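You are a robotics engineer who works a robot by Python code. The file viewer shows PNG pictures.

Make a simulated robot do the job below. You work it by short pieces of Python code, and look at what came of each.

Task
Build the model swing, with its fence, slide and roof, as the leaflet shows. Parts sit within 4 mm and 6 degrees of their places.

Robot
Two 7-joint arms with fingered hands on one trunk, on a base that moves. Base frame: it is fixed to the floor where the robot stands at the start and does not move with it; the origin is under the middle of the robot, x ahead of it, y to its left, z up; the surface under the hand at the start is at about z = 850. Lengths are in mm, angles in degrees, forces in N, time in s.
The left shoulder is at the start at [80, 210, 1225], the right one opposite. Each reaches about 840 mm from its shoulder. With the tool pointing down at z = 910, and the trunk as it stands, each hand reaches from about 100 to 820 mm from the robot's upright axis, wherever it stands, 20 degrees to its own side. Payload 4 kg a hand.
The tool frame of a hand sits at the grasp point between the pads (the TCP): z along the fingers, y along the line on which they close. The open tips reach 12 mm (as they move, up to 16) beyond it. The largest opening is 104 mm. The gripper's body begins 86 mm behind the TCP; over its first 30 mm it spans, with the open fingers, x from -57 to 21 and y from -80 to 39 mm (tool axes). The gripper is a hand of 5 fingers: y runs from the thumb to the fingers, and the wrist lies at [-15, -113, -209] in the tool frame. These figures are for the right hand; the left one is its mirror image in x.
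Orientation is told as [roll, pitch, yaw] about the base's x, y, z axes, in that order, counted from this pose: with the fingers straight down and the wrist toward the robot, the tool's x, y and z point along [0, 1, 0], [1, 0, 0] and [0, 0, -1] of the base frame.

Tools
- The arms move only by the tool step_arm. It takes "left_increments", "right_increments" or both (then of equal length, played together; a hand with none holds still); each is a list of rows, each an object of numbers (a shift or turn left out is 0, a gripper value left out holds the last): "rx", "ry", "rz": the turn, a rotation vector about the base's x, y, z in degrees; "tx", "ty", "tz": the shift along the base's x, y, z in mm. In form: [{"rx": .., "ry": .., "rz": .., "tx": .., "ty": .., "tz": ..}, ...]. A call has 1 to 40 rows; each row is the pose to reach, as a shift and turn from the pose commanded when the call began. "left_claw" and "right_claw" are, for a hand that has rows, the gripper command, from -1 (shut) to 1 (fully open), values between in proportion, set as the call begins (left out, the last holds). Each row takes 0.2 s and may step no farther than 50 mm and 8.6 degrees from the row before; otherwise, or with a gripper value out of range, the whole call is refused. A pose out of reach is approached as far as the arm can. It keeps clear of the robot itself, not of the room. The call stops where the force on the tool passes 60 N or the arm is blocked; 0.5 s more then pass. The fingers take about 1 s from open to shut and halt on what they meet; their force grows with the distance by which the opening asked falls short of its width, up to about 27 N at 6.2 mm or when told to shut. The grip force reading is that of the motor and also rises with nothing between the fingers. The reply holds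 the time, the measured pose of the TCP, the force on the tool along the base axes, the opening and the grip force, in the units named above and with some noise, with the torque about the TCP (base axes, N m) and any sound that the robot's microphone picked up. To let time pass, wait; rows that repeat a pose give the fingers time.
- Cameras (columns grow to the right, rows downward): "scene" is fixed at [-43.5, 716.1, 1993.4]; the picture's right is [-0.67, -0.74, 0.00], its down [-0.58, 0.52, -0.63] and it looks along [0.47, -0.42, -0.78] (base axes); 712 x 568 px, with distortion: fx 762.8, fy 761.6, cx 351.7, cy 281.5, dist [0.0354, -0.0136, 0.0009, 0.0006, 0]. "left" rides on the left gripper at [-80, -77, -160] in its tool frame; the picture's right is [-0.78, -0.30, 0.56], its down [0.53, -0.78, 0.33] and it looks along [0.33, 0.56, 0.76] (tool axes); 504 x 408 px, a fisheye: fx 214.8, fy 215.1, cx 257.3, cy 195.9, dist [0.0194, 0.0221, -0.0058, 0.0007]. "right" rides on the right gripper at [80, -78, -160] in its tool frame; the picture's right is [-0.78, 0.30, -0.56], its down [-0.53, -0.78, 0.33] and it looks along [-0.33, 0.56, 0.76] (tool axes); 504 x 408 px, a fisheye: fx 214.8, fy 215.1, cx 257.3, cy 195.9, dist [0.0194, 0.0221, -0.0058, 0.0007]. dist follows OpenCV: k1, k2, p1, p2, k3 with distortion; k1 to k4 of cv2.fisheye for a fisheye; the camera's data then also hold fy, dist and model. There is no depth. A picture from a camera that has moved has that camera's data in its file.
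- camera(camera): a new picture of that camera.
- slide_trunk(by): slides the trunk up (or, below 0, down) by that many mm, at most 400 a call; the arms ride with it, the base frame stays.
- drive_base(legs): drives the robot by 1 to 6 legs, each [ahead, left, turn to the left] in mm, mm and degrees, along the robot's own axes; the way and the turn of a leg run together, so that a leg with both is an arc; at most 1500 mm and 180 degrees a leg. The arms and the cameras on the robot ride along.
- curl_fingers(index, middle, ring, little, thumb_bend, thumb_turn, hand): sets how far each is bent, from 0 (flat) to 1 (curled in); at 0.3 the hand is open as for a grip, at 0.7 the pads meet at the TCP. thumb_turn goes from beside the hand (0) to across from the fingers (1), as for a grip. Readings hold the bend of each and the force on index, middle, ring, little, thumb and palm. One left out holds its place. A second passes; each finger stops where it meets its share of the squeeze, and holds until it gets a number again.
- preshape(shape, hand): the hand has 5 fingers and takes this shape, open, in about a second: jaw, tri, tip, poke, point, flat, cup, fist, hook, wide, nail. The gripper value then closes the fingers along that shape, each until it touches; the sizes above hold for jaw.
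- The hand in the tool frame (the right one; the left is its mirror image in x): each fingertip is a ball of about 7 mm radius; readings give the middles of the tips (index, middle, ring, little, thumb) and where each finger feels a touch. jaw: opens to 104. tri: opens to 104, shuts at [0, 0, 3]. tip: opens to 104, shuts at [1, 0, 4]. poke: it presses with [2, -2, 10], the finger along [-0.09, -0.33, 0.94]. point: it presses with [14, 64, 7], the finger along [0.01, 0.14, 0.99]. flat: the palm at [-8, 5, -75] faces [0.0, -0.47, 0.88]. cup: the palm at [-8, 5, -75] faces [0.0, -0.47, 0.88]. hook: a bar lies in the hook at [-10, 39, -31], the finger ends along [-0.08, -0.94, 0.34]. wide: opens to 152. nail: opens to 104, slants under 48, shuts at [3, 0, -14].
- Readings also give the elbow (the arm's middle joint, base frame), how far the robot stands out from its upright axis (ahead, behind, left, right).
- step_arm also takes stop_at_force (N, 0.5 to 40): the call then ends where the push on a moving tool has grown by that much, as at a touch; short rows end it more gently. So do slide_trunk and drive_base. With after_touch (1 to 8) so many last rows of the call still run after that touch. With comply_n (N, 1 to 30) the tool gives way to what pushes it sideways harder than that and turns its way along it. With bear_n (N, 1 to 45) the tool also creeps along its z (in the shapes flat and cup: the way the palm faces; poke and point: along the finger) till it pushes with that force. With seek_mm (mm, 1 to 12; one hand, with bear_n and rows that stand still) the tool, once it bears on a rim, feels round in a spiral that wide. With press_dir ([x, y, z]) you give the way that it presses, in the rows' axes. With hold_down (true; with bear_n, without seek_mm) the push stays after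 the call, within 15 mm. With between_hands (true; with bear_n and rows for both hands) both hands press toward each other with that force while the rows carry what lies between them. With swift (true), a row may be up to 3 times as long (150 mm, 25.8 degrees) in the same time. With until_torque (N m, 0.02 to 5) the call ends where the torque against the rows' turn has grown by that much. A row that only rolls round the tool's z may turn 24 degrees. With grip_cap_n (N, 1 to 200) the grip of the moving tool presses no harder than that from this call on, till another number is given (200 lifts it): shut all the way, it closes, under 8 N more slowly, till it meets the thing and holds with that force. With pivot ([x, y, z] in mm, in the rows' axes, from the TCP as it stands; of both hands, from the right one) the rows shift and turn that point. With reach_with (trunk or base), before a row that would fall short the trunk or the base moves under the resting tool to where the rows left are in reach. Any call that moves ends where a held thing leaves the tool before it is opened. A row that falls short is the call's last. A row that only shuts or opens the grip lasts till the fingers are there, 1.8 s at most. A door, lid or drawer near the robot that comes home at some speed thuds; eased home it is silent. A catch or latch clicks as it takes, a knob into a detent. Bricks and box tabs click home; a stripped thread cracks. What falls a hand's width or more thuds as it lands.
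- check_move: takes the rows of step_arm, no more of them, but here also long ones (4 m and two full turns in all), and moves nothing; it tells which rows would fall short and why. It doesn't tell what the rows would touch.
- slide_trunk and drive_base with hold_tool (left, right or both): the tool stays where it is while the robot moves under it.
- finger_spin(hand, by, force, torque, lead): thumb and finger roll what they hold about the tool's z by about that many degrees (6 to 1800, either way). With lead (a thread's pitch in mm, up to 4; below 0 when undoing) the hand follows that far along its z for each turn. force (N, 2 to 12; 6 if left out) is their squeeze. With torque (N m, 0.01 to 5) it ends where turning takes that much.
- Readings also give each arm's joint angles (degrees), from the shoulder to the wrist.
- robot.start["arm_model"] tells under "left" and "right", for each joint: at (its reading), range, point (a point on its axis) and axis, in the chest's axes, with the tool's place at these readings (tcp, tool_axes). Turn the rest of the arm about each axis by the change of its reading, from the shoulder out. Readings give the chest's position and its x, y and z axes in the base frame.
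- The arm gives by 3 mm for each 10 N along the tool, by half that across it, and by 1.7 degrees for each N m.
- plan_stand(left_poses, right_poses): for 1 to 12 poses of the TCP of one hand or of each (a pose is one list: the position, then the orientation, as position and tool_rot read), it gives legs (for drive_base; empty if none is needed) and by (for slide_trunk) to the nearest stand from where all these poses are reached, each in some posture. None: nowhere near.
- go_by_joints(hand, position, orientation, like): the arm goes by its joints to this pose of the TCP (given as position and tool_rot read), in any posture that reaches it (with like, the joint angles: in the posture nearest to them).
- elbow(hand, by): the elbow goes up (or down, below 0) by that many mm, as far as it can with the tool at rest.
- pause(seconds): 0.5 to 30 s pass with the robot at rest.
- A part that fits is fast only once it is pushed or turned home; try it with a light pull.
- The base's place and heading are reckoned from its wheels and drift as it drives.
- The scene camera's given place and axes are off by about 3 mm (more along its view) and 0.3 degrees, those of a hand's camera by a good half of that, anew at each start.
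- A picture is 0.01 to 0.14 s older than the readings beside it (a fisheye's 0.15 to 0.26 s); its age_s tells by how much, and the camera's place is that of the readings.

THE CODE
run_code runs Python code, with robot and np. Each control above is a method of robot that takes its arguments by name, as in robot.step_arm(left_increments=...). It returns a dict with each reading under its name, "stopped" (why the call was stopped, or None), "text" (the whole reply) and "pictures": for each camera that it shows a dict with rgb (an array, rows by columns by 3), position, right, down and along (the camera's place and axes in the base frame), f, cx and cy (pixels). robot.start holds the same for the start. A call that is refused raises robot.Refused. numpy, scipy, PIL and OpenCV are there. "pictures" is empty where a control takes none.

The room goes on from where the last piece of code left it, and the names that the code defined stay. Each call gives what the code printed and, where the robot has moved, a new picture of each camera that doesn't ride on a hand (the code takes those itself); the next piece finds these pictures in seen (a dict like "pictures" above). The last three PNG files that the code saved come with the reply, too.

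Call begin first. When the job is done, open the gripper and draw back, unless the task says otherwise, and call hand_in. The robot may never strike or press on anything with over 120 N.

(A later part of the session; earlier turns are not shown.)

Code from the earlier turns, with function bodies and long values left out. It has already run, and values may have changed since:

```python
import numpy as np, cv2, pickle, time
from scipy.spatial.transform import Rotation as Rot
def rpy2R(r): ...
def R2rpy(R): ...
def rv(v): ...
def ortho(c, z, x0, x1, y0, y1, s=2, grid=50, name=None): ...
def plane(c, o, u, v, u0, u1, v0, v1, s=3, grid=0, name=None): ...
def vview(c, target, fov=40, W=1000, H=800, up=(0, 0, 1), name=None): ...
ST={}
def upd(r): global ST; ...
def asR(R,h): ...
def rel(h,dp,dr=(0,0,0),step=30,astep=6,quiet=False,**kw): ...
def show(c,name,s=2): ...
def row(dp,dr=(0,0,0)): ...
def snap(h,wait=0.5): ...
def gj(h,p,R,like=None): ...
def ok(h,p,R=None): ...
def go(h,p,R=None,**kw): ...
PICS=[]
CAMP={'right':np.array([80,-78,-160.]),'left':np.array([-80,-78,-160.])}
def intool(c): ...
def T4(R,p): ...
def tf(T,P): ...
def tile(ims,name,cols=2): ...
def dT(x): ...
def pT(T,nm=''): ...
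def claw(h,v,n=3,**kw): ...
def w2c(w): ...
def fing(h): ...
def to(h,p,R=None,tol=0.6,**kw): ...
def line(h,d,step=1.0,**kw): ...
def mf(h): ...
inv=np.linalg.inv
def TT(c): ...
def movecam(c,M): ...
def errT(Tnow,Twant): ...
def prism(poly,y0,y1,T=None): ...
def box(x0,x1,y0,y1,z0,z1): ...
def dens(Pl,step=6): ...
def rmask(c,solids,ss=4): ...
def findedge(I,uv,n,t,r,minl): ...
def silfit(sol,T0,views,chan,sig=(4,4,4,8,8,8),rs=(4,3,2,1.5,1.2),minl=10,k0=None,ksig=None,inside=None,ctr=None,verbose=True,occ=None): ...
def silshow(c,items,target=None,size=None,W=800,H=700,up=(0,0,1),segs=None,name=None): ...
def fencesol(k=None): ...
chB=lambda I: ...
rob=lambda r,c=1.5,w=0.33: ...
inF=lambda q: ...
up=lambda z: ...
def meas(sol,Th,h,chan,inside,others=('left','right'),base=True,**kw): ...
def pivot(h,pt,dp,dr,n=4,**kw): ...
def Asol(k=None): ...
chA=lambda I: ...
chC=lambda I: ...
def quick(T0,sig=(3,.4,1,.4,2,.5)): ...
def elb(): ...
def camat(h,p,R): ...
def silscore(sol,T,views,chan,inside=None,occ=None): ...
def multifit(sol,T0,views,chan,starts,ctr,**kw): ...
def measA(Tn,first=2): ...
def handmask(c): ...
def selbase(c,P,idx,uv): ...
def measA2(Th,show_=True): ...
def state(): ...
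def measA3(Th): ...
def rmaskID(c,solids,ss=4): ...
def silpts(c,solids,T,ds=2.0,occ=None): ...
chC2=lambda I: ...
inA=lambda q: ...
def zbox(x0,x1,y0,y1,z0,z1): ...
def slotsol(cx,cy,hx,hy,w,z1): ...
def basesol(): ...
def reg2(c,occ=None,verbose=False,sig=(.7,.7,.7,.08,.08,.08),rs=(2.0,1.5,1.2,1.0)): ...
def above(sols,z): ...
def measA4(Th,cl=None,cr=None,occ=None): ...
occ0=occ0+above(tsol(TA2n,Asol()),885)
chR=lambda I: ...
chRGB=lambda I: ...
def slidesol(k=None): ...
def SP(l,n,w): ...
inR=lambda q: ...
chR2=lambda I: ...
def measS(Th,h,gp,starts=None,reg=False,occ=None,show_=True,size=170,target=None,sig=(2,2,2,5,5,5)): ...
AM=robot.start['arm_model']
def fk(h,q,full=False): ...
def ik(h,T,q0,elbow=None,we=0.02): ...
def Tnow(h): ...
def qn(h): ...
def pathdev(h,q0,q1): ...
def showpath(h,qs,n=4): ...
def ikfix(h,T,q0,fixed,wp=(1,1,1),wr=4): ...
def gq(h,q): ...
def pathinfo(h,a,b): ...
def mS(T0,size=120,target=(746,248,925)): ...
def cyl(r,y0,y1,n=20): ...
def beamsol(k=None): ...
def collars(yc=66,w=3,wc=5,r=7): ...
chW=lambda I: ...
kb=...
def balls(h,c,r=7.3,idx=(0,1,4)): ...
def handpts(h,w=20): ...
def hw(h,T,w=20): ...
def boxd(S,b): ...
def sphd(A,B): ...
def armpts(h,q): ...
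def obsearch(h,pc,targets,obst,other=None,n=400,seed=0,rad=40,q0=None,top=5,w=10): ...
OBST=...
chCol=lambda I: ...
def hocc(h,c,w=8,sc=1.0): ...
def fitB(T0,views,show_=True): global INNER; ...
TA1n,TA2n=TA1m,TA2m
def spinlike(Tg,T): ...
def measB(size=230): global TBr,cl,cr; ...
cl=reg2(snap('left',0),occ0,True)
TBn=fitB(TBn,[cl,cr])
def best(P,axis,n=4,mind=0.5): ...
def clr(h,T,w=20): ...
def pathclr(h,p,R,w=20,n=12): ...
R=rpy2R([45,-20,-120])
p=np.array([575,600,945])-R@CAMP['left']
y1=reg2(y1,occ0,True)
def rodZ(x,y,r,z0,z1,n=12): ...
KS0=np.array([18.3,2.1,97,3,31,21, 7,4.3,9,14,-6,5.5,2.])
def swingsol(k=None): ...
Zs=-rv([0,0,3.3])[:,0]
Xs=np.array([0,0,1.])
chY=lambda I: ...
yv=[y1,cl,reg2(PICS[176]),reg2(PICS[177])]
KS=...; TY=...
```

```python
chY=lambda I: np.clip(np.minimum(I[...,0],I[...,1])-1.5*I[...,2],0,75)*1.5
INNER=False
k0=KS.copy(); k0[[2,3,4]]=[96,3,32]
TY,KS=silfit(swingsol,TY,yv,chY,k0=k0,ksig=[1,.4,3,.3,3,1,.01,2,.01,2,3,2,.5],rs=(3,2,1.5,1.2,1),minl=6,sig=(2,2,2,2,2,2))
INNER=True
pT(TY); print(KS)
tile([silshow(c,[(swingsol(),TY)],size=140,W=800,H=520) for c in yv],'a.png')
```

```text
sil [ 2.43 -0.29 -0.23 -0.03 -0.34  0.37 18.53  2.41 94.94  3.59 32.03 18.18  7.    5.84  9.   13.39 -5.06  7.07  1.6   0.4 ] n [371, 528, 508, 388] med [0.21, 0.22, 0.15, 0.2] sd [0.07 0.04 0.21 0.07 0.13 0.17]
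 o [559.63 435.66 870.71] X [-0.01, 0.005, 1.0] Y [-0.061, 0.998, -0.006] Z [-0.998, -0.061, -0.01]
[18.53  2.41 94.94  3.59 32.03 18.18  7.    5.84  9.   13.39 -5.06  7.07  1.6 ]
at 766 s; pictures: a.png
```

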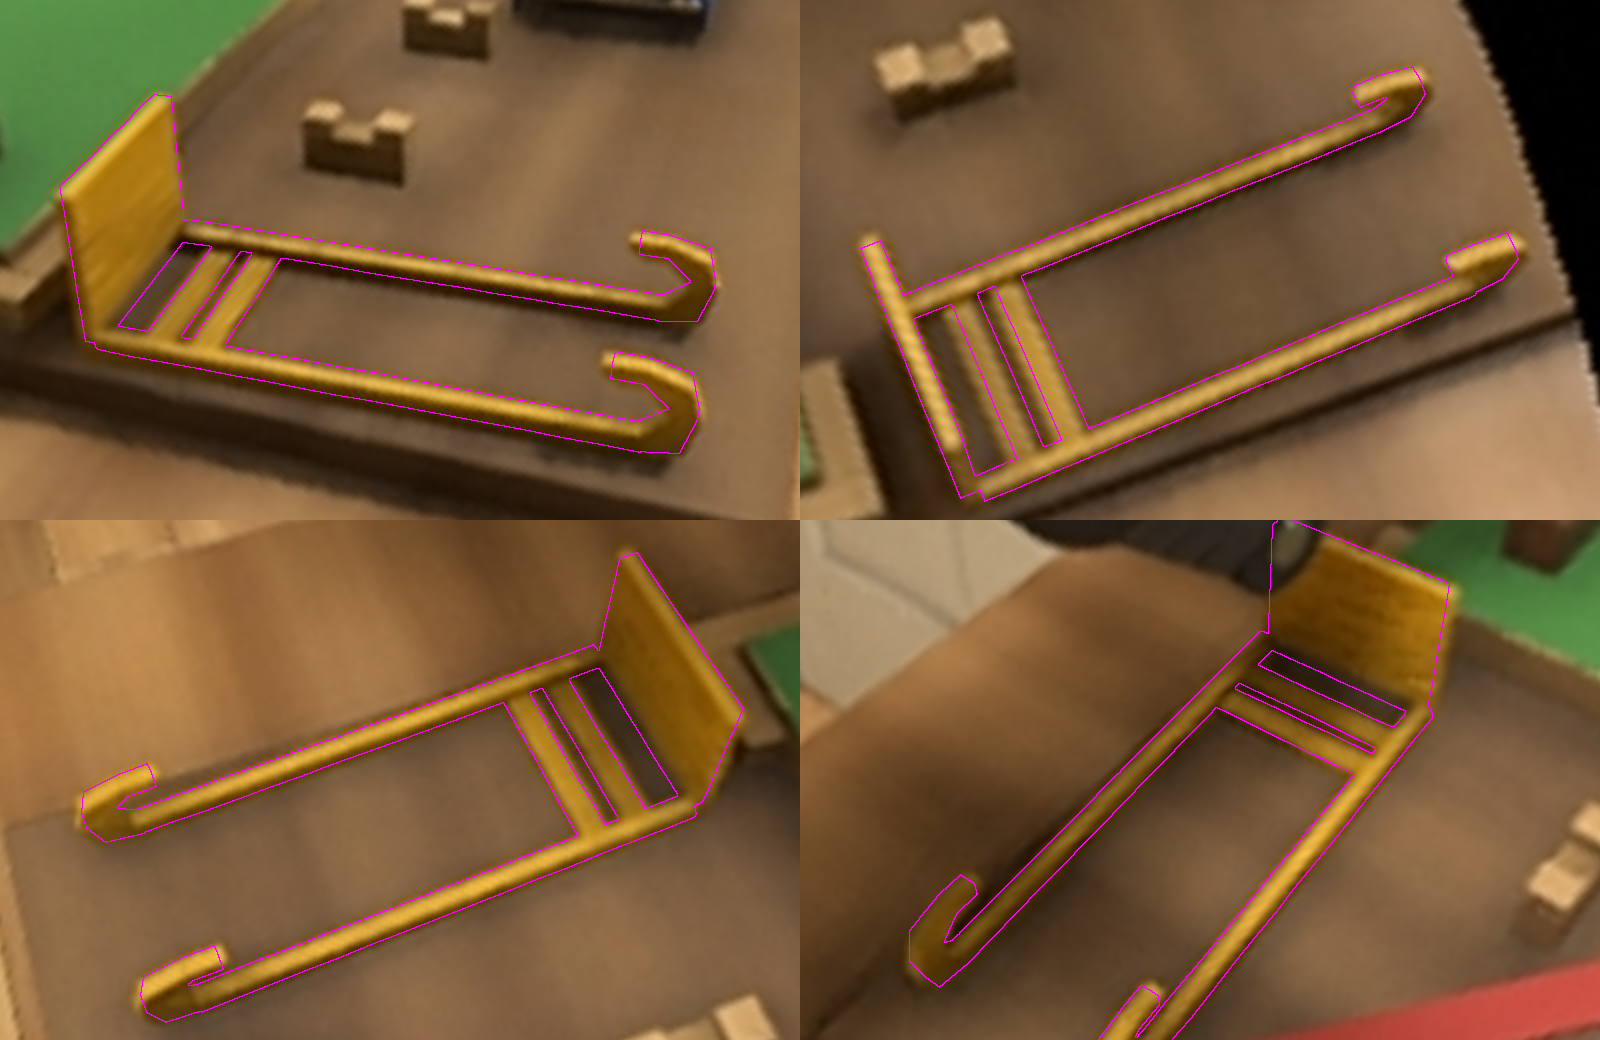

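```python
KS[[1,3,5,10,12]]=[2.2,3.0,19.5,-5.8,1.7]
ids=[c['id'] for c in PICS if c['name']=='right' and 735<c['t']<743]; print(ids)
c_r=PICS[ids[0]]; c_l=PICS[ids[0]+1]; print(c_l['name'])
cc=movecam(c_l,inv(TT(c_r))); cr_=intool(c_r)
im1=plane(cc,[17,0,0],[0,1,0],[0,0,-1],-90,75,-20,130,s=5,grid=10)
im2=plane(cr_,[17,0,0],[0,1,0],[0,0,-1],-90,75,-20,130,s=5,grid=10)
tile([im1,im2],'a.png'); print(cc['position'])
```

```text
[241, 243, 245]
left
[ 174.42  -16.62 -137.03]
at 766 s; pictures: a.png
```

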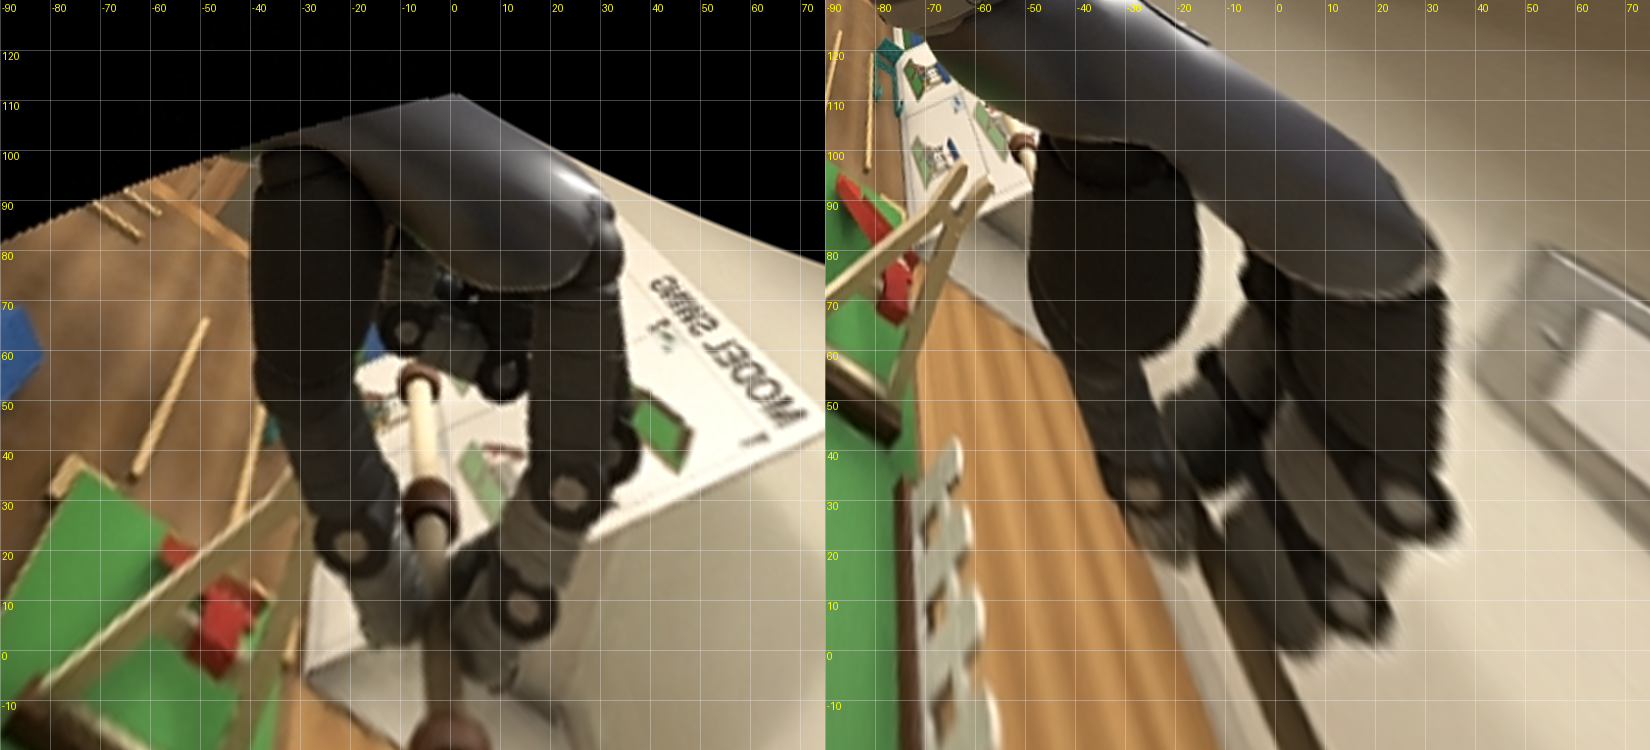

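```python
GS=T4(np.c_[[0,1,0],[0,0,-1],[-1,0,0]].astype(float),[14.5,0,-96.5])   # tool in swing frame
def Tsw(phi,dx,dz,y,yaw=0.5):
    s,c=np.sin(np.radians(phi)),np.cos(np.radians(phi)); X=np.array([-c,0,s]); Z=np.array([s,0,c]); Rz=rv([0,0,yaw])
    return T4(Rz@np.c_[X,np.cross(Z,X),Z],np.array([745.2,350.8,1004.1])+Rz@np.array([dx,y,dz]))
def slerpT(A,B,n):
    dr=Rot.from_matrix(B[:3,:3]@A[:3,:3].T).as_rotvec(degrees=True); return [T4(rv(dr*t)@A[:3,:3],A[:3,3]*(1-t)+B[:3,3]*t) for t in np.arange(1,n+1)/n]
def chkpath(h,Ts,T0=None):
    T0=Tnow(h) if T0 is None else T0; rows=[]
    for T in Ts:
        dp,dr=errT(T0,T); rows.append(row(dp,dr))
    return robot.check_move(**{h+'_increments':rows})['text']
def follow(h,Ts,q,n=4,verbose=True):
    prev=fk(h,q); lo,hi=np.array(AM[h]['range']).T
    for T in Ts:
        for S in slerpT(prev,T,n): q,e,err=ik(h,S,q)
        prev=T
        if verbose: print(np.round(T[:3,3]),np.round(R2rpy(T[:3,:3])),'q',np.round(q),'elb',np.round(e),'err',err,'marg',round(min((q-lo).min(),(hi-q).min())),clr(h,T,4))
    return q
Tpick=TY@GS; pT(Tpick); print(R2rpy(Tpick[:3,:3]))
Th1=Tsw(38,-60,-17,34)@GS; Th2=Tsw(20,0,0,34)@GS
for sgn in (1,-1):
    print('sgn',sgn)
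    Tl=T4(Tpick[:3,:3],[600,440,1000]); Tm=T4(rv([0,0,90*sgn])@Tpick[:3,:3],[560,420,1020]); Tm=T4(rv([0,-25,0])@Tm[:3,:3],Tm[:3,3])
    Te=T4(Th1[:3,:3],[580,385,980])
    Ts=[up(60)@Tpick,Tpick,Tl,Tm,Te,Th1,Th2]
    follow('left',Ts,qn('left')); print(chkpath('left',Ts)[:400])
```

```text
o [655.79 441.62 886.18] X [-0.061, 0.998, -0.006] Y [0.998, 0.061, 0.01] Z [0.01, -0.005, -1.0]
[-0.35 -0.57  3.49]
sgn 1
[656. 442. 946.] [-0. -1.  3.] q [  45.  119. -144.   98.   55.  -15.   91.] elb [ 374.  531. 1392.] err 0.0 marg 3 [44, -4, 150, 292, 311]
[656. 442. 886.] [-0. -1.  3.] q [  48.  105. -140.   93.   41.  -21.   94.] elb [ 383.  565. 1324.] err 0.0 marg 7 [-9, -4, 146, 292, 352]
[ 600.  440. 1000.] [-0. -1.  3.] q [  66.  121. -122.  112.   67.  -27.   70.] elb [ 290.  580. 1397.] err 0.0 marg 3 [98, 52, 184, 322, 328]
[ 560.  420. 1020.] [-25.   1.  93.] q [  50.   95. -100.  119.   57. -108.  169.] elb [ 377.  586. 1261.] err 0.0 marg 3 [115, 124, 212, 301, 278]
[580. 385. 980.] [   0.   52. -179.] q [ -47.   48.   68.  115.  -43. -112.  137.] elb [ 335.  172. 1027.] err 0.0 marg 3 [67, 103, 170, 322, 332]
[614. 384. 920.] [   0.   52. -179.] q [ -48.   44.   74.  105.  -36. -100.  142.] elb [ 321.  179. 1014.] err 0.0 marg 15 [7, 69, 141, 296, 337]
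[698. 384. 918.] [   0.   70. -179.] q [-47.  42.  76.  97. -23. -77. 144.] elb [ 319.  185. 1008.] err 0.0 marg 28 [-4, -9, 92, 244, 350]
left hand would fall short: row 2, 3, 4, 5 (row 2: joint 5, 7 at its end (1 is at the shoulder); short by 50.0 mm and 2.0 degrees; another posture of the arm reaches the last pose; with reach_with the robot looks for a place from which the rows are in reach)
left fingertips at the last pose, as now bent (base frame): [[622.0, 480.0, 913.0], [597.0, 464.0, 939.0], [593.0, 447.0, 945.0], [589.0, 434
sgn -1
[656. 442. 946.] [-0. -1.  3.] q [  45.  119. -144.   98.   55.  -15.   91.] elb [ 374.  531. 1392.] err 0.0 marg 3 [44, -4, 150, 292, 311]
[656. 442. 886.] [-0. -1.  3.] q [  48.  105. -140.   93.   41.  -21.   94.] elb [ 383.  565. 1324.] err 0.0 marg 7 [-9, -4, 146, 292, 352]
[ 600.  440. 1000.] [-0. -1.  3.] q [  66.  121. -122.  112.   67.  -27.   70.] elb [ 290.  580. 1397.] err 0.0 marg 3 [98, 52, 184, 322, 328]
[ 560.  420. 1020.] [ 25.  -2. -87.] q [ 87.  85. -90. 103. 118. -59. -87.] elb [ 200.  644. 1206.] err 0.0 marg 20 [116, 115, 206, 337, 329]
[580. 385. 980.] [   0.   52. -179.] q [  61.   99. -104.  115.   79.  -65. -122.] elb [ 329.  611. 1286.] err 0.0 marg 25 [67, 103, 170, 322, 332]
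[614. 384. 920.] [   0.   52. -179.] q [  55.   91. -112.  105.   72.  -60. -122.] elb [ 360.  599. 1246.] err 0.0 marg 33 [7, 69, 141, 296, 337]
[698. 384. 918.] [   0.   70. -179.] q [  52.   84. -113.   97.   47.  -50. -113.] elb [ 371.  590. 1207.] err 0.0 marg 34 [-4, -9, 92, 244, 350]
left hand would fall short: row 2, 3 (row 2: joint 5, 7 at its end (1 is at the shoulder); short by 50.0 mm and 2.0 degrees; another posture of the arm reaches the last pose; with reach_with the robot looks for a place from which the rows are in reach)
left fingertips at the last pose, as now bent (base frame): [[622.0, 480.0, 913.0], [597.0, 464.0, 939.0], [593.0, 447.0, 945.0], [589.0, 434.0, 94
at 766 s; pictures: scene
```

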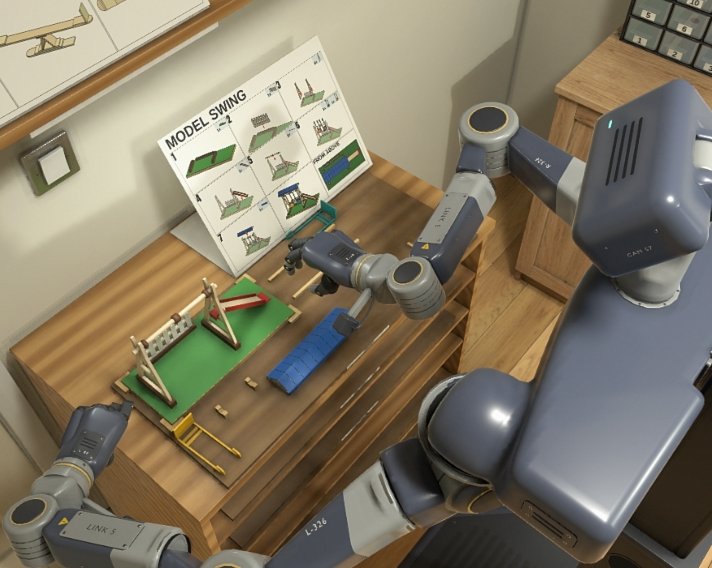

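```python
go('left',[660,540,1010],[10,-20,-45],step=20)
T_=T4(Tpick[:3,:3],[610,460,1010]); q_,e_,err=ik('left',T_,[65,83,-70,109,65,-82,40],elbow=np.array([250,640,1230.])); print(q_,e_,err,pathinfo('left',qn('left'),q_))
try: gj('left',T_[:3,3],T_[:3,:3],like=q_)
except robot.Refused as e: print(e)
print(qn('left')); elb()
Tl=T4(Tpick[:3,:3],[600,440,1000]); Tm=T4(rv([0,-25,0])@rv([0,0,-90])@Tpick[:3,:3],[560,420,1020])
print(chkpath('left',[up(60)@Tpick,Tpick,Tl,Tm,Te,Th1,Th2])[:300])
oth=np.r_[hw('left',Th1,4),hw('left',Th2,4),hw('left',Te,4),hw('left',Tpick,4)]
tgH=[[745,385,1020],[745,365,1000],[745,405,1000],[700,385,915],[770,385,985]]
TsR=obsearch('right',[680,150,1010],tgH,OBST,oth,rad=50,n=150,top=8,w=28)
```

```text
left t 767.8 p [ 659.   540.9 1011.8] rot [ 10.  -20.1 -45.1] F [0.7 0.1 0.3] w 8.9 g 0.1 stop None
[ 77.36  89.23 -92.76 108.1   64.44 -57.51  42.29] [ 247.52  641.26 1229.94] 0.0 ('min', array([ 610.,  460., 1010.]), 'max', array([ 747.,  540., 1143.]))
left t 770.9 p [ 610.1  460.5 1009.6] rot [-0.2 -0.7  3.5] F [-0.3  0.7  0.7] w 8.9 g 0.1 stop None
[ 77.8  87.2 -90.5 109.1  63.3 -60.3  41.6]
elbows [ 245.35  644.22 1213.7 ] [ 492.82 -123.39 1207.8 ]
every row is in reach
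left fingertips at the last pose, as now bent (base frame): [[622.0, 479.0, 913.0], [597.0, 462.0, 939.0], [593.0, 445.0, 944.0], [589.0, 432.0, 947.0], [628.0, 479.0, 935.0]]
0 [ 766.  312. 1108.] [-83.   1. 120.] cam [ 659.  159. 1050.] clr 35 q [  9.  77. -87.  63. -28.  13.  18.]
1 [ 792.  269. 1104.] [-75. -11. 127.] cam [ 695.  108. 1055.] clr 35 q [ 10.  80. -89.  47.  -9.  39.  15.]
2 [ 767.  330. 1099.] [-74.  -7. 113.] cam [ 634.  192. 1058.] clr 30 q [  5.  82. -93.  62. -30.   5.  39.]
3 [587. 245. 973.] [104.  58.  44.] cam [ 701.  112. 1060.] clr 21 q [ 11.  42. -46.  62.  93. -76.  66.]
4 [578. 253. 991.] [104.  16.  63.] cam [ 705.  117. 1050.] clr 21 q [-10.  53. -21.  21. 106. -97.   4.]
at 771 s; pictures: scene
```

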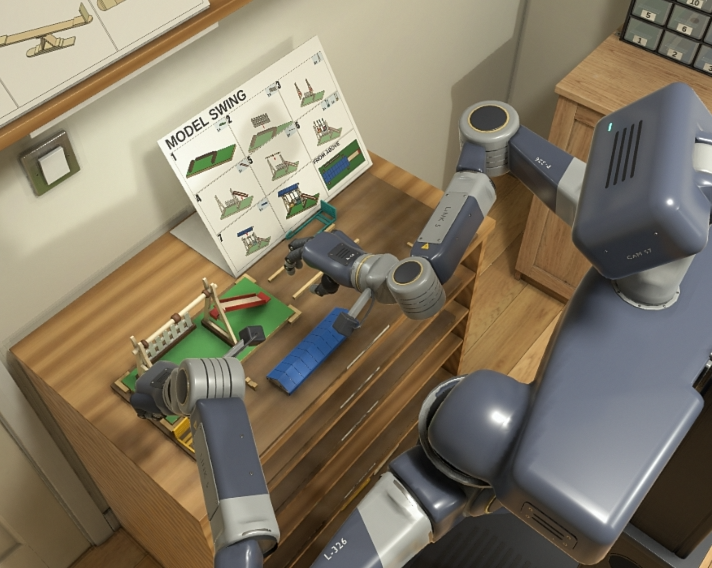

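```python
upd(robot.preshape(shape='tri',hand='left')); claw('left',w2c(14),5,grip_cap_n=8); fing('left')
TsR=obsearch('right',[590,200,1040],tgH,OBST,oth,rad=50,n=200,top=8,w=28)
```

```text
w 13.2 g 0.1 tips [[-8.9, 14.9, 4.4], [8.6, 13.8, 4.1], [24.5, -6.3, -54.9], [37.0, -7.9, -61.9], [0.5, -15.7, 3.3]] ff [0.1, 0.0, 0.1, 0.0, 0.1, 0.1]
0 [ 731.  201. 1006.] [ -5. -40.  29.] cam [ 547.  205. 1072.] clr 27 q [  16.   83. -112.   88.  -10.  -47.  105.]
1 [708. 188. 990.] [-14. -22.  25.] cam [ 548.  243. 1087.] clr 27 q [   9.   87. -105.   87.   23.  -63.   77.]
2 [713. 205. 987.] [ 22. -35.  16.] cam [ 549.  172. 1088.] clr 28 q [  26.   70. -102.   88.  -11.  -31.  108.]
3 [ 752.  190. 1007.] [ -7. -42.  43.] cam [ 570.  153. 1068.] clr 27 q [  25.   76. -104.   82.  -20.  -22.   97.]
4 [ 762.  190. 1019.] [-19. -29.  50.] cam [ 581.  174. 1090.] clr 24 q [  16.   95. -115.   81.   11.  -26.   82.]
5 [ 755.  168. 1003.] [-38. -17.  60.] cam [ 566.  165. 1054.] clr 31 q [  11.  100. -123.   84.   16.  -34.   68.]
6 [653. 190. 930.] [ 41. -10.  -6.] cam [ 543.  159. 1088.] clr 25 q [  30.   61. -102.   96.    6.  -43.  115.]
7 [ 758.  162. 1003.] [-34.  -9.  57.] cam [ 579.  169. 1079.] clr 34 q [  11.  100. -116.   79.   43.  -34.   40.]
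at 775 s; pictures: scene
```

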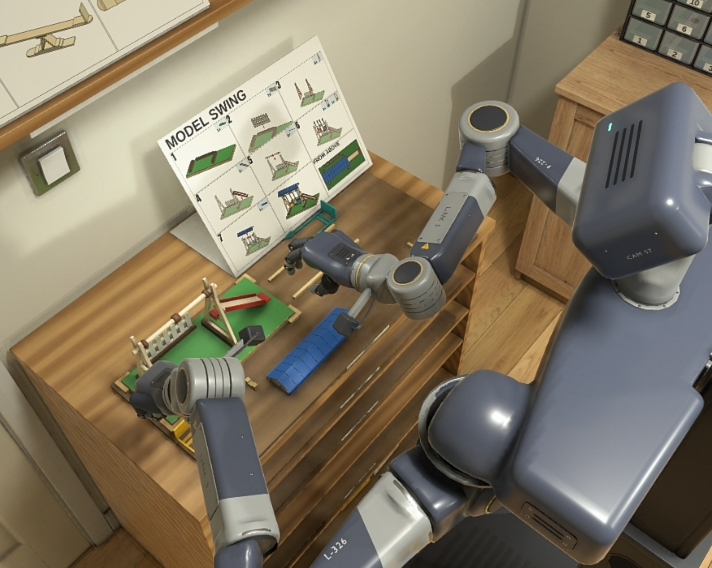

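```python
OR5=([760,185,1008],[-15,-33,48]); print(pathclr('right',*OR5,w=28))
go('right',*OR5,step=25); print(qn('right'))
go('left',Tpick[:3,3]+[-25,0,70],Tpick[:3,:3],step=20)
c=to('left',Tpick[:3,3]+[0,0,25],Tpick[:3,:3],step=10)
cl=reg2(c,occ0,True); cr=reg2(snap('right',0),occ0,True)
print(tf(inv(TY)@TT(cl),ST['left_fingertips'])[[0,1,4]])
tile([silshow(c,[(swingsol(),TY),(Asol(),TA1n)],target=[645,440,890],size=150,segs=balls('left',cl)) for c in (cl,cr)],'a.png'); show(cr,'b.png')
```

```text
[95, 33, 30, 49, 273]
right t 776.8 p [ 758.8  183.4 1007.4] rot [-15.  -32.8  47.5] F [-0.6  0.4 -0.8] w 28.2 g 0.1 stop None
[  20.5   86.3 -110.4   81.5   -0.7  -25.    85.7]
left t 778.2 p [631.5 440.5 955.5] rot [-0.4 -0.4  3.4] F [0.2 0.8 0.3] w 13.0 g 0.1 stop None
left at [655.57 442.95 911.45] [-0.42 -0.49  3.48] err [ 0.22 -1.33 -0.27]
reg [ 1.39 -0.25 -0.2  -0.02 -0.01  0.04] 422 96 0.19310424733028153
reg [ 1.73  0.3  -0.33  0.01 -0.02 -0.03] 318 110 0.19701695954143125
[[  35.58   -7.4  -110.15]
 [  35.87   10.1  -109.07]
 [  36.73    2.03  -79.56]]
at 783 s; pictures: scene, a.png, b.png
```

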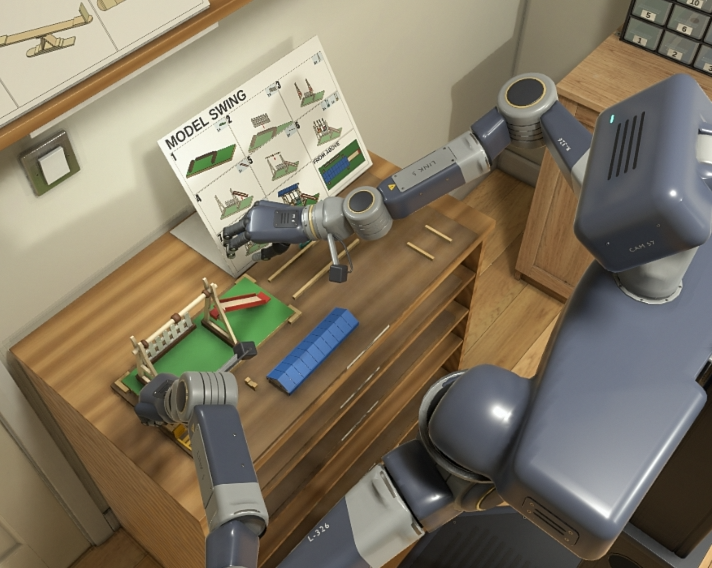

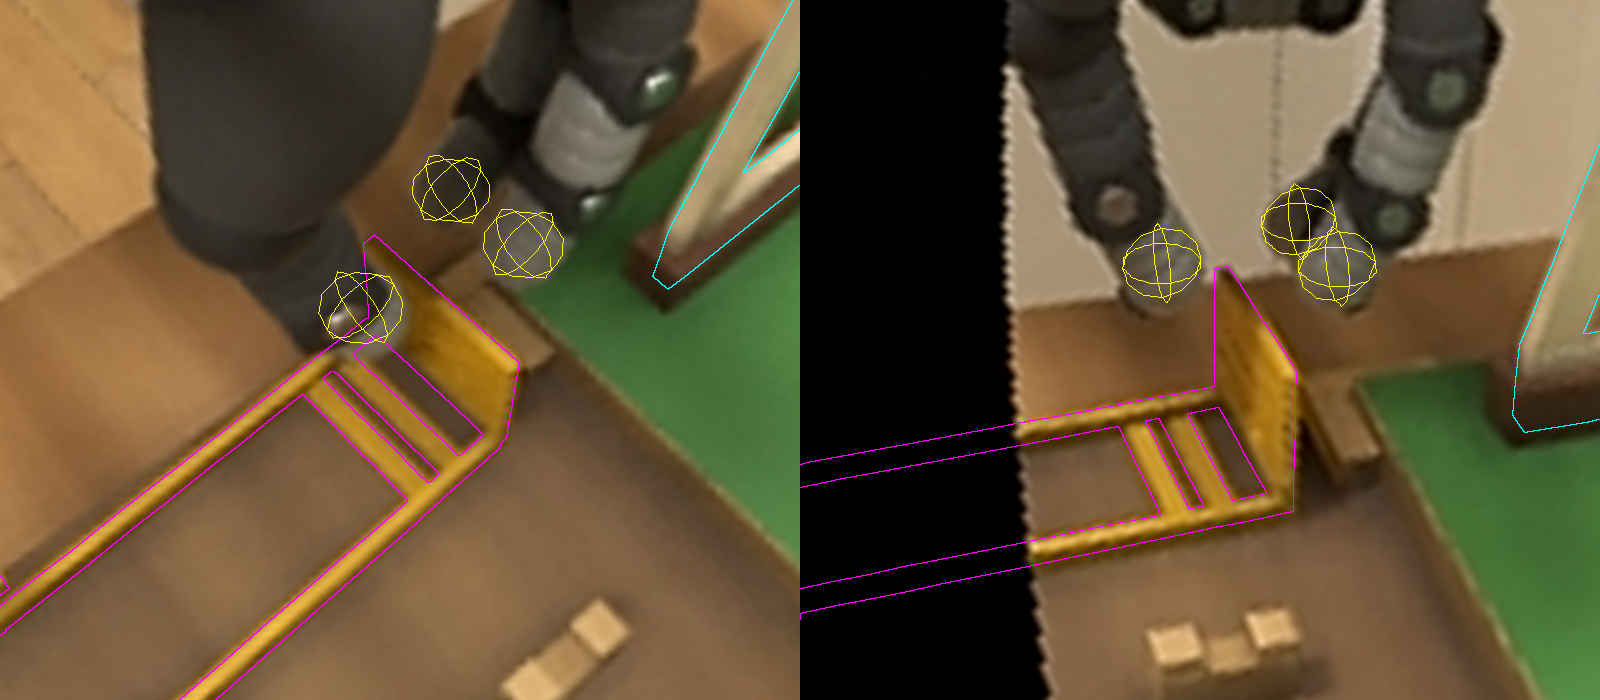

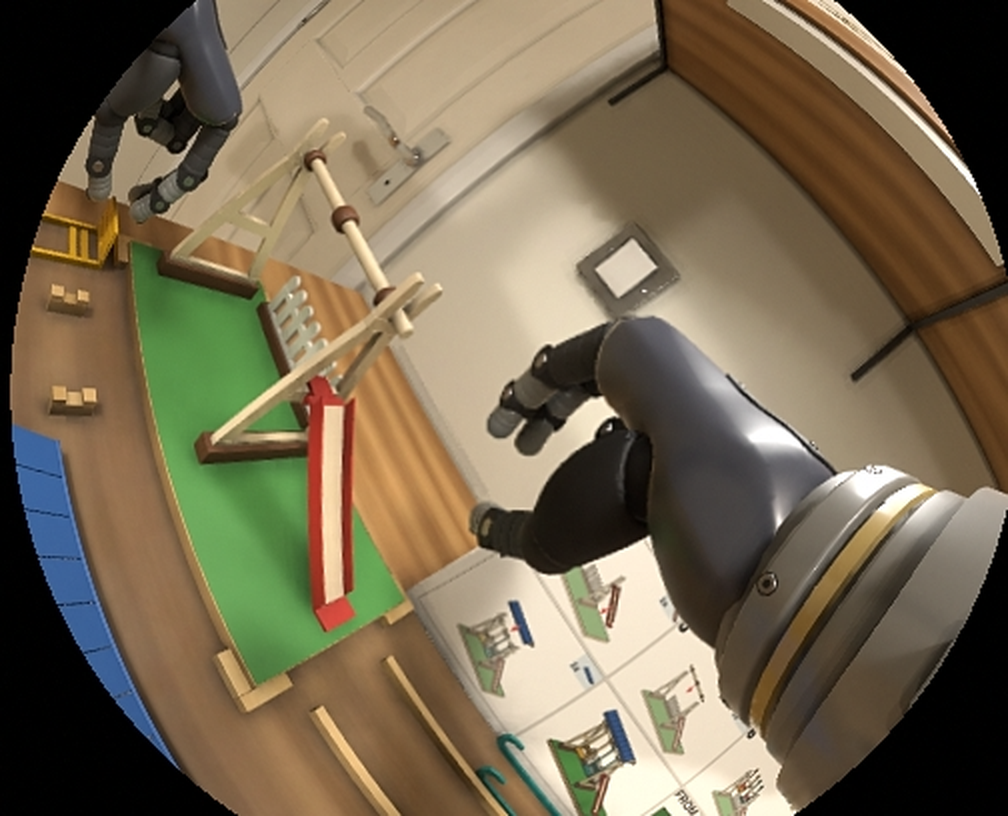

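```python
rel('left',[1.5,-1.4,-3],step=3,quiet=True)
r=line('left',[0,0,-22],step=2,stop_at_force=2.5); fing('left')
claw('left',-1,6,grip_cap_n=8); fing('left'); print(ST['left_touch'],mf('left'))
r=line('left',[-4,0,20],step=2); fing('left')
cl=reg2(snap('left'),occ0,True); cr=reg2(snap('right',0),occ0,True)
Tn=TT(cl)@inv(GS)
tile([silshow(c,[(swingsol(),Tn)],size=170) for c in (cl,cr)],'a.png')
```

```text
left t 786.1 p [656.3 441.5 887.1] rot [-0.3 -0.5  3.5] F [-0.7 -0.6  0.6] w 13.0 g 0.0 stop None
w 13.0 g 0.0 tips [[-8.9, 14.9, 4.4], [8.6, 13.8, 4.1], [24.5, -6.3, -54.9], [37.0, -7.9, -61.9], [0.5, -15.7, 3.3]] ff [0.0, 0.0, 0.0, 0.0, 0.0, 0.0]
w 0.1 g 7.8 tips [[-9.0, 5.1, 3.0], [9.0, 5.9, 3.9], [24.9, -5.7, -65.4], [37.4, -5.9, -69.7], [0.0, -8.2, 2.9]] ff [4.0, 3.4, 0.0, 0.0, 7.4, 0.0]
[[-9.6, -0.5, 4.6], [9.2, 0.7, 2.9], None, None, [-1.0, -1.9, 2.7]] [-0.05 -0.12  0.08]
left t 791.0 p [651.7 441.7 907.7] rot [-0.3 -0.6  3.5] F [ 0.3 -0.6  0. ] w 0.1 g 8.0 stop None
w 0.1 g 8.0 tips [[-9.0, 5.1, 3.0], [9.0, 5.9, 3.9], [24.7, -4.2, -65.7], [37.4, -5.0, -70.1], [0.0, -8.2, 2.9]] ff [4.0, 3.6, 0.0, 0.0, 7.4, 0.1]
reg [ 1.26 -0.44  0.28 -0.01 -0.02  0.03] 410 103 0.18284202124147741
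reg [ 1.76  0.31 -0.29  0.01 -0.02 -0.03] 312 107 0.19529730519498736
at 792 s; pictures: scene, a.png
```

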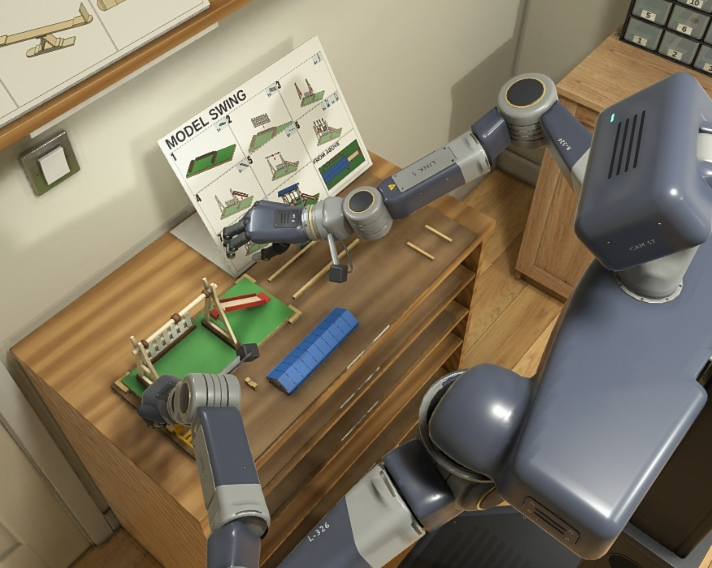

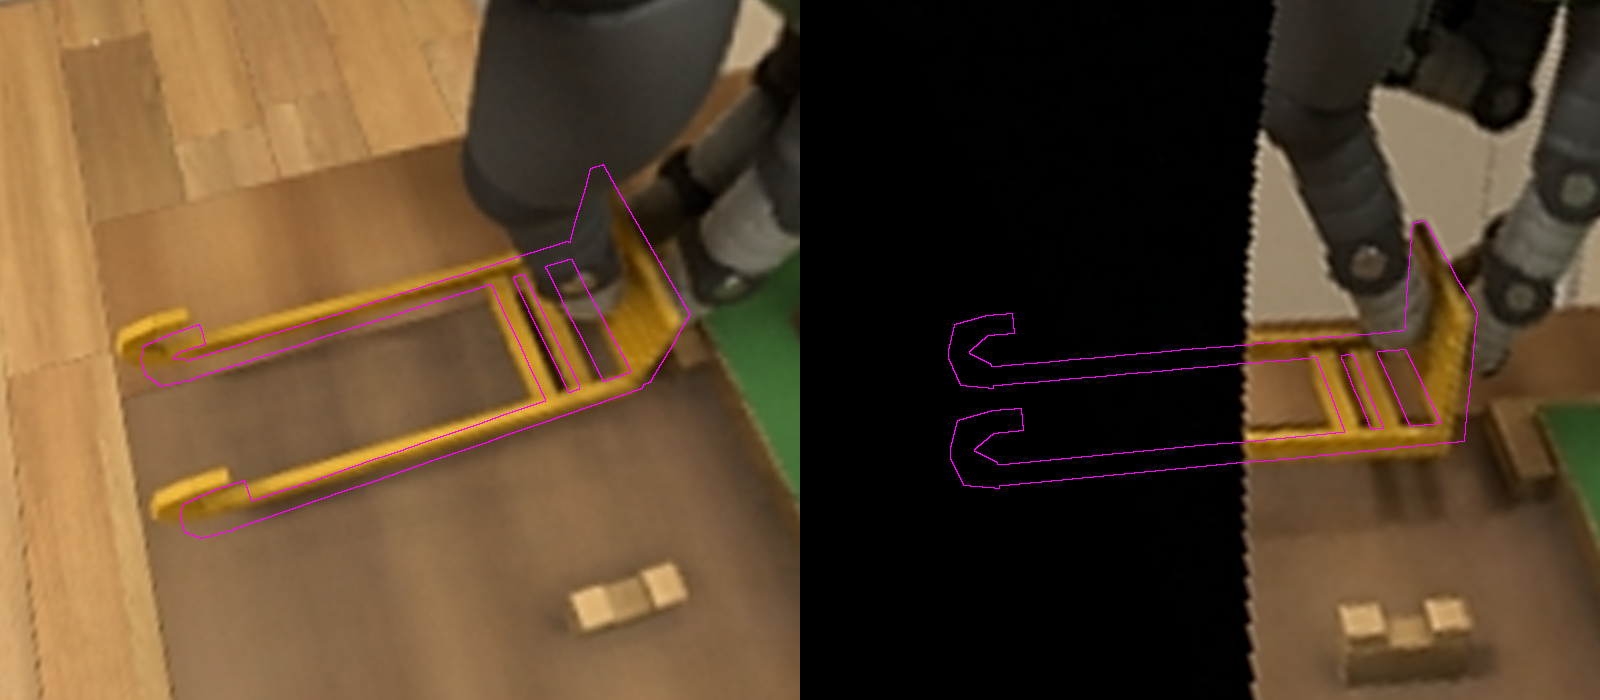

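```python
TYl=inv(GS)
def goT(h,T,**kw): return go(h,T[:3,3],T[:3,:3],**kw)
goT('left',T4(Tpick[:3,:3],[620,440,940]),step=12)
goT('left',Tl,step=15)
goT('left',Tm,step=15,astep=4); print(qn('left')); fing('left')
goT('left',Te,step=15,astep=4); print(qn('left')); fing('left'); elb()
cl=reg2(snap('left'),occ0,True); cr=reg2(snap('right',0),occ0,True)
Tn=TT(cl)@TYl
tile([silshow(c,[(swingsol(),Tn)],size=170) for c in (cl,cr)],'a.png'); show(cl,'b.png')
```

```text
left t 793.0 p [620.  438.5 939.3] rot [-0.3 -0.6  3.6] F [0.  0.2 0.2] w 0.1 g 7.6 stop None
left t 794.6 p [599.2 440.4 999.9] rot [-0.4 -0.5  3.5] F [ 0.2  0.5 -0.1] w 0.1 g 8.0 stop None
left t 799.8 p [ 560.9  420.1 1020.8] rot [ 24.8  -2.4 -87.1] F [-0.  -0.2 -0.3] w 0.1 g 7.9 stop None
[ 86.9  77.5 -85.6 103.9 111.5 -64.5 -84.5]
w 0.1 g 7.9 tips [[-8.5, 5.3, 3.8], [9.0, 5.9, 3.9], [24.7, -4.2, -65.7], [37.4, -5.0, -70.1], [-1.5, -8.0, 2.9]] ff [3.6, 3.1, 0.1, 0.0, 6.7, 0.0]
left t 805.4 p [580.4 384.7 978.7] rot [  -0.4   52.1 -179.9] F [-0.7 -0.2  0.5] w 0.1 g 7.4 stop None
[  61.9   94.5 -101.1  116.    75.8  -69.7 -121.8]
w 0.1 g 7.4 tips [[-8.5, 5.3, 3.8], [9.0, 5.9, 3.9], [24.7, -4.2, -65.7], [37.4, -5.0, -70.1], [0.1, -7.6, 3.1]] ff [3.8, 3.6, 0.0, 0.0, 7.3, 0.0]
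elbows [ 325.68  616.57 1260.7 ] [ 473.65 -198.75 1226.1 ]
reg [ 1.46 -0.18  0.07 -0.01 -0.07  0.07] 347 101 0.18625870156877306
reg [ 1.72  0.23 -0.27  0.01 -0.02 -0.03] 312 110 0.19100663267247864
at 806 s; pictures: scene, a.png, b.png
```

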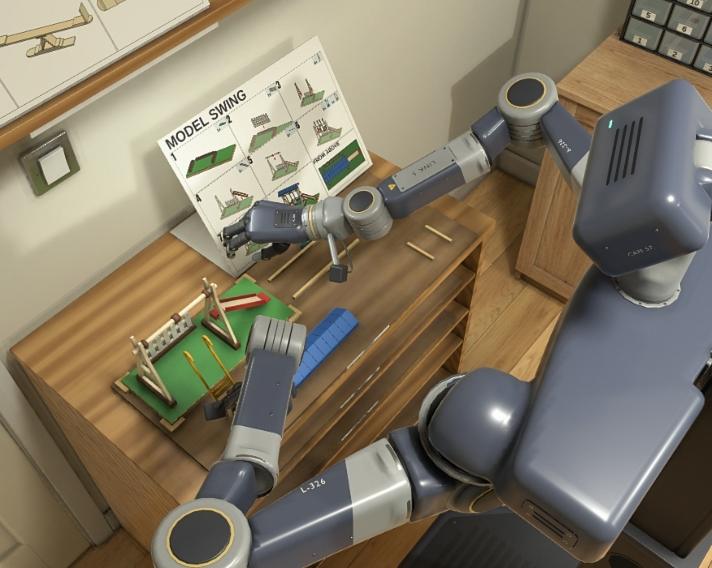

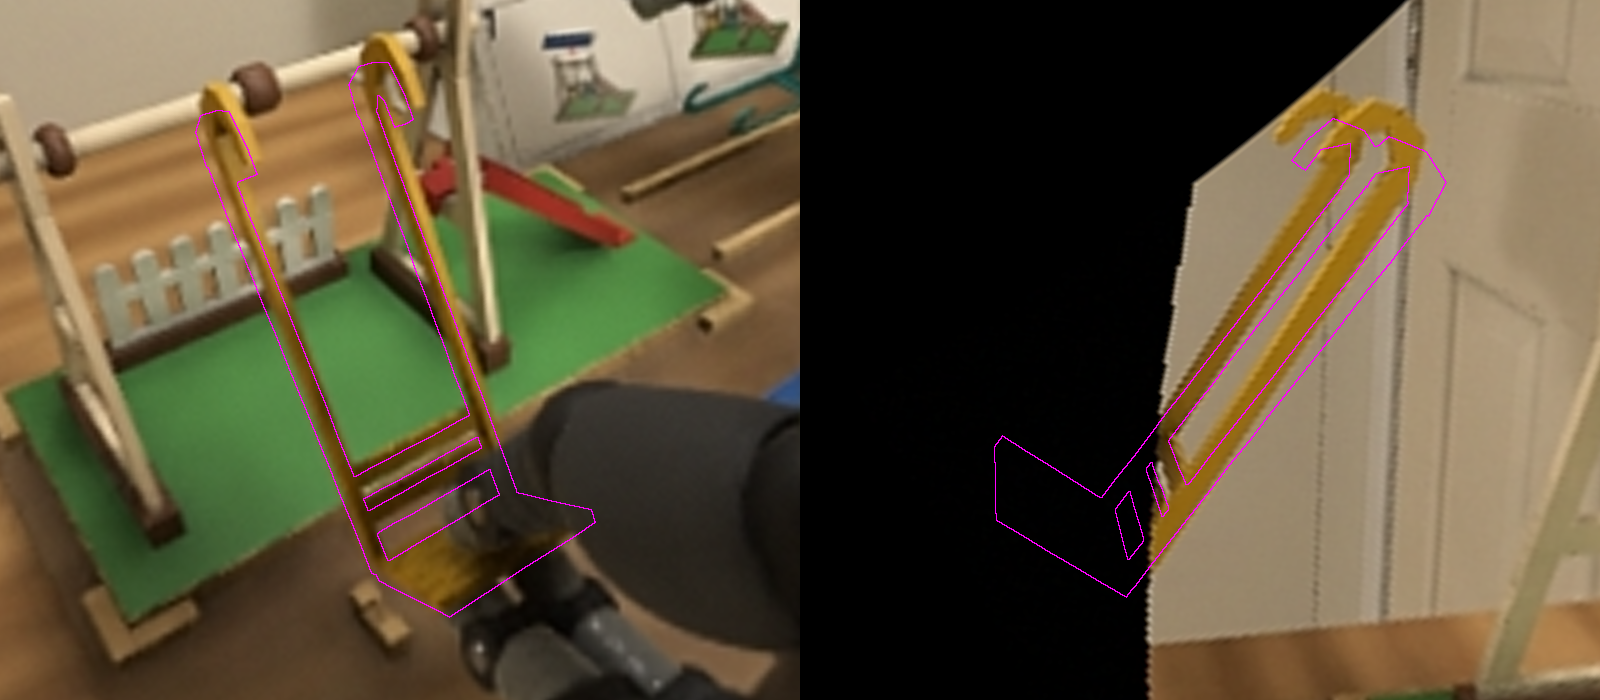

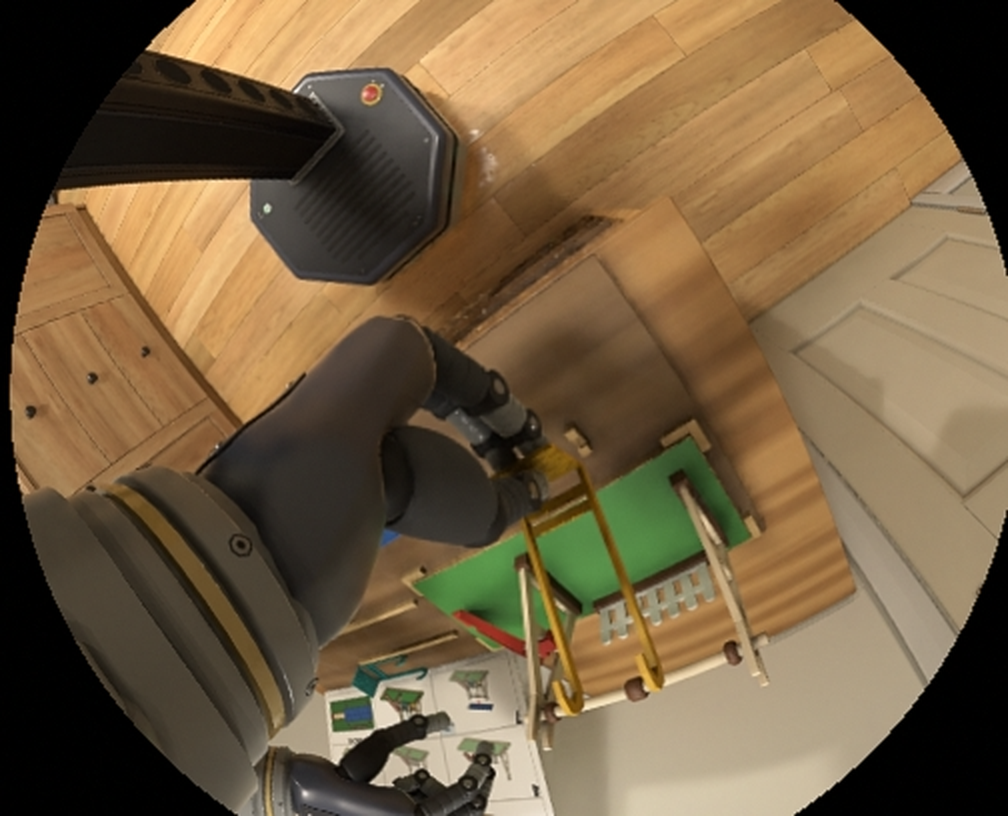

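```python
gpw=np.array([11,0,-96.5])
def fitW(T0,views,chan,starts=None,sig=(1.5,1.5,1.5,5,5,5),**kw):
    global INNER
    if starts is None: starts=[np.array([0,0,0,rx,ry,0.]) for rx in(0,-2.5,2.5) for ry in (0,-3,3)]
    INNER=False
    try: return multifit(swingsol(),T0,views,chan,starts,gpw,sig=sig,minl=6,**kw)
    finally: INNER=True
def state_sw(T):
    o=inv(Tsw(0,0,0,0))@T; Z=T[:3,2]; Rz=rv([0,0,-.5]); hk=(tf(T,[[0,18.5,0],[0,-18.5,0]])-[745.2,350.8,1004.1])@Rz.T; Z=Rz@Z
    print('hooks (dx,y,dz)',np.round(hk[np.argsort(-hk[:,1])],1).tolist(),'phi',round(np.degrees(np.arctan2(Z[0],Z[2])),1),'roll',round(np.degrees(np.arcsin(Z[1])),1))
def measW(h,Th,chan,size=170,target=None,starts=None,held=True,**kw):
    global cl,cr
    cl=reg2(snap('left'),occ0); cr=reg2(snap('right',0),occ0); c=cl if h=='left' else cr
    T=fitW(TT(c)@Th if held else Th,[cl,cr],chan,starts,**kw); state_sw(T)
    tile([silshow(v,[(swingsol(),T),(beamsol(kb)+collars(),TBn)],size=size,target=tf(T,[0,0,-45]) if target is None else target) for v in (cl,cr)],'a.png')
    return T,inv(TT(c))@T,c
try:
    Tn=fitW(TT(cl)@TYl@T4(np.eye(3),gpw)@dT(np.array([0,0,0,0,3,0.]))@T4(np.eye(3),-gpw),[cl,cr],chY); TYl=inv(TT(cl))@Tn; pT(inv(TYl),'tool in swing'); state_sw(Tn)
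    goT('left',Tsw(38,-45,-20,34)@inv(TYl),step=12)
    Tn,TYl,c=measW('left',TYl,chY)
except Exception as e:
    import traceback; traceback.print_exc()
```

```text
scores [301, 306, 305, 313, 303, 307, 302, 305, 314]
tool in swing o [ 15.53   0.09 -97.93] X [-0.028, 1.0, -0.002] Y [0.079, 0.0, -0.997] Z [-0.996, -0.028, -0.079]
hooks (dx,y,dz) [[-99.1, 53.4, 46.9], [-100.0, 16.4, 47.5]] phi 33.5 roll -0.1
left t 807.9 p [626.6 383.6 917.4] rot [  -1.6   47.5 -179.3] F [ 0.1  0.5 -0.1] w 0.1 g 7.9 stop None
scores [425, 424, 420, 422, 423, 426, 423, 424, 423]
hooks (dx,y,dz) [[-48.0, 54.0, -19.6], [-48.0, 17.0, -19.3]] phi 37.3 roll 0.3
at 808 s; pictures: scene, a.png
```

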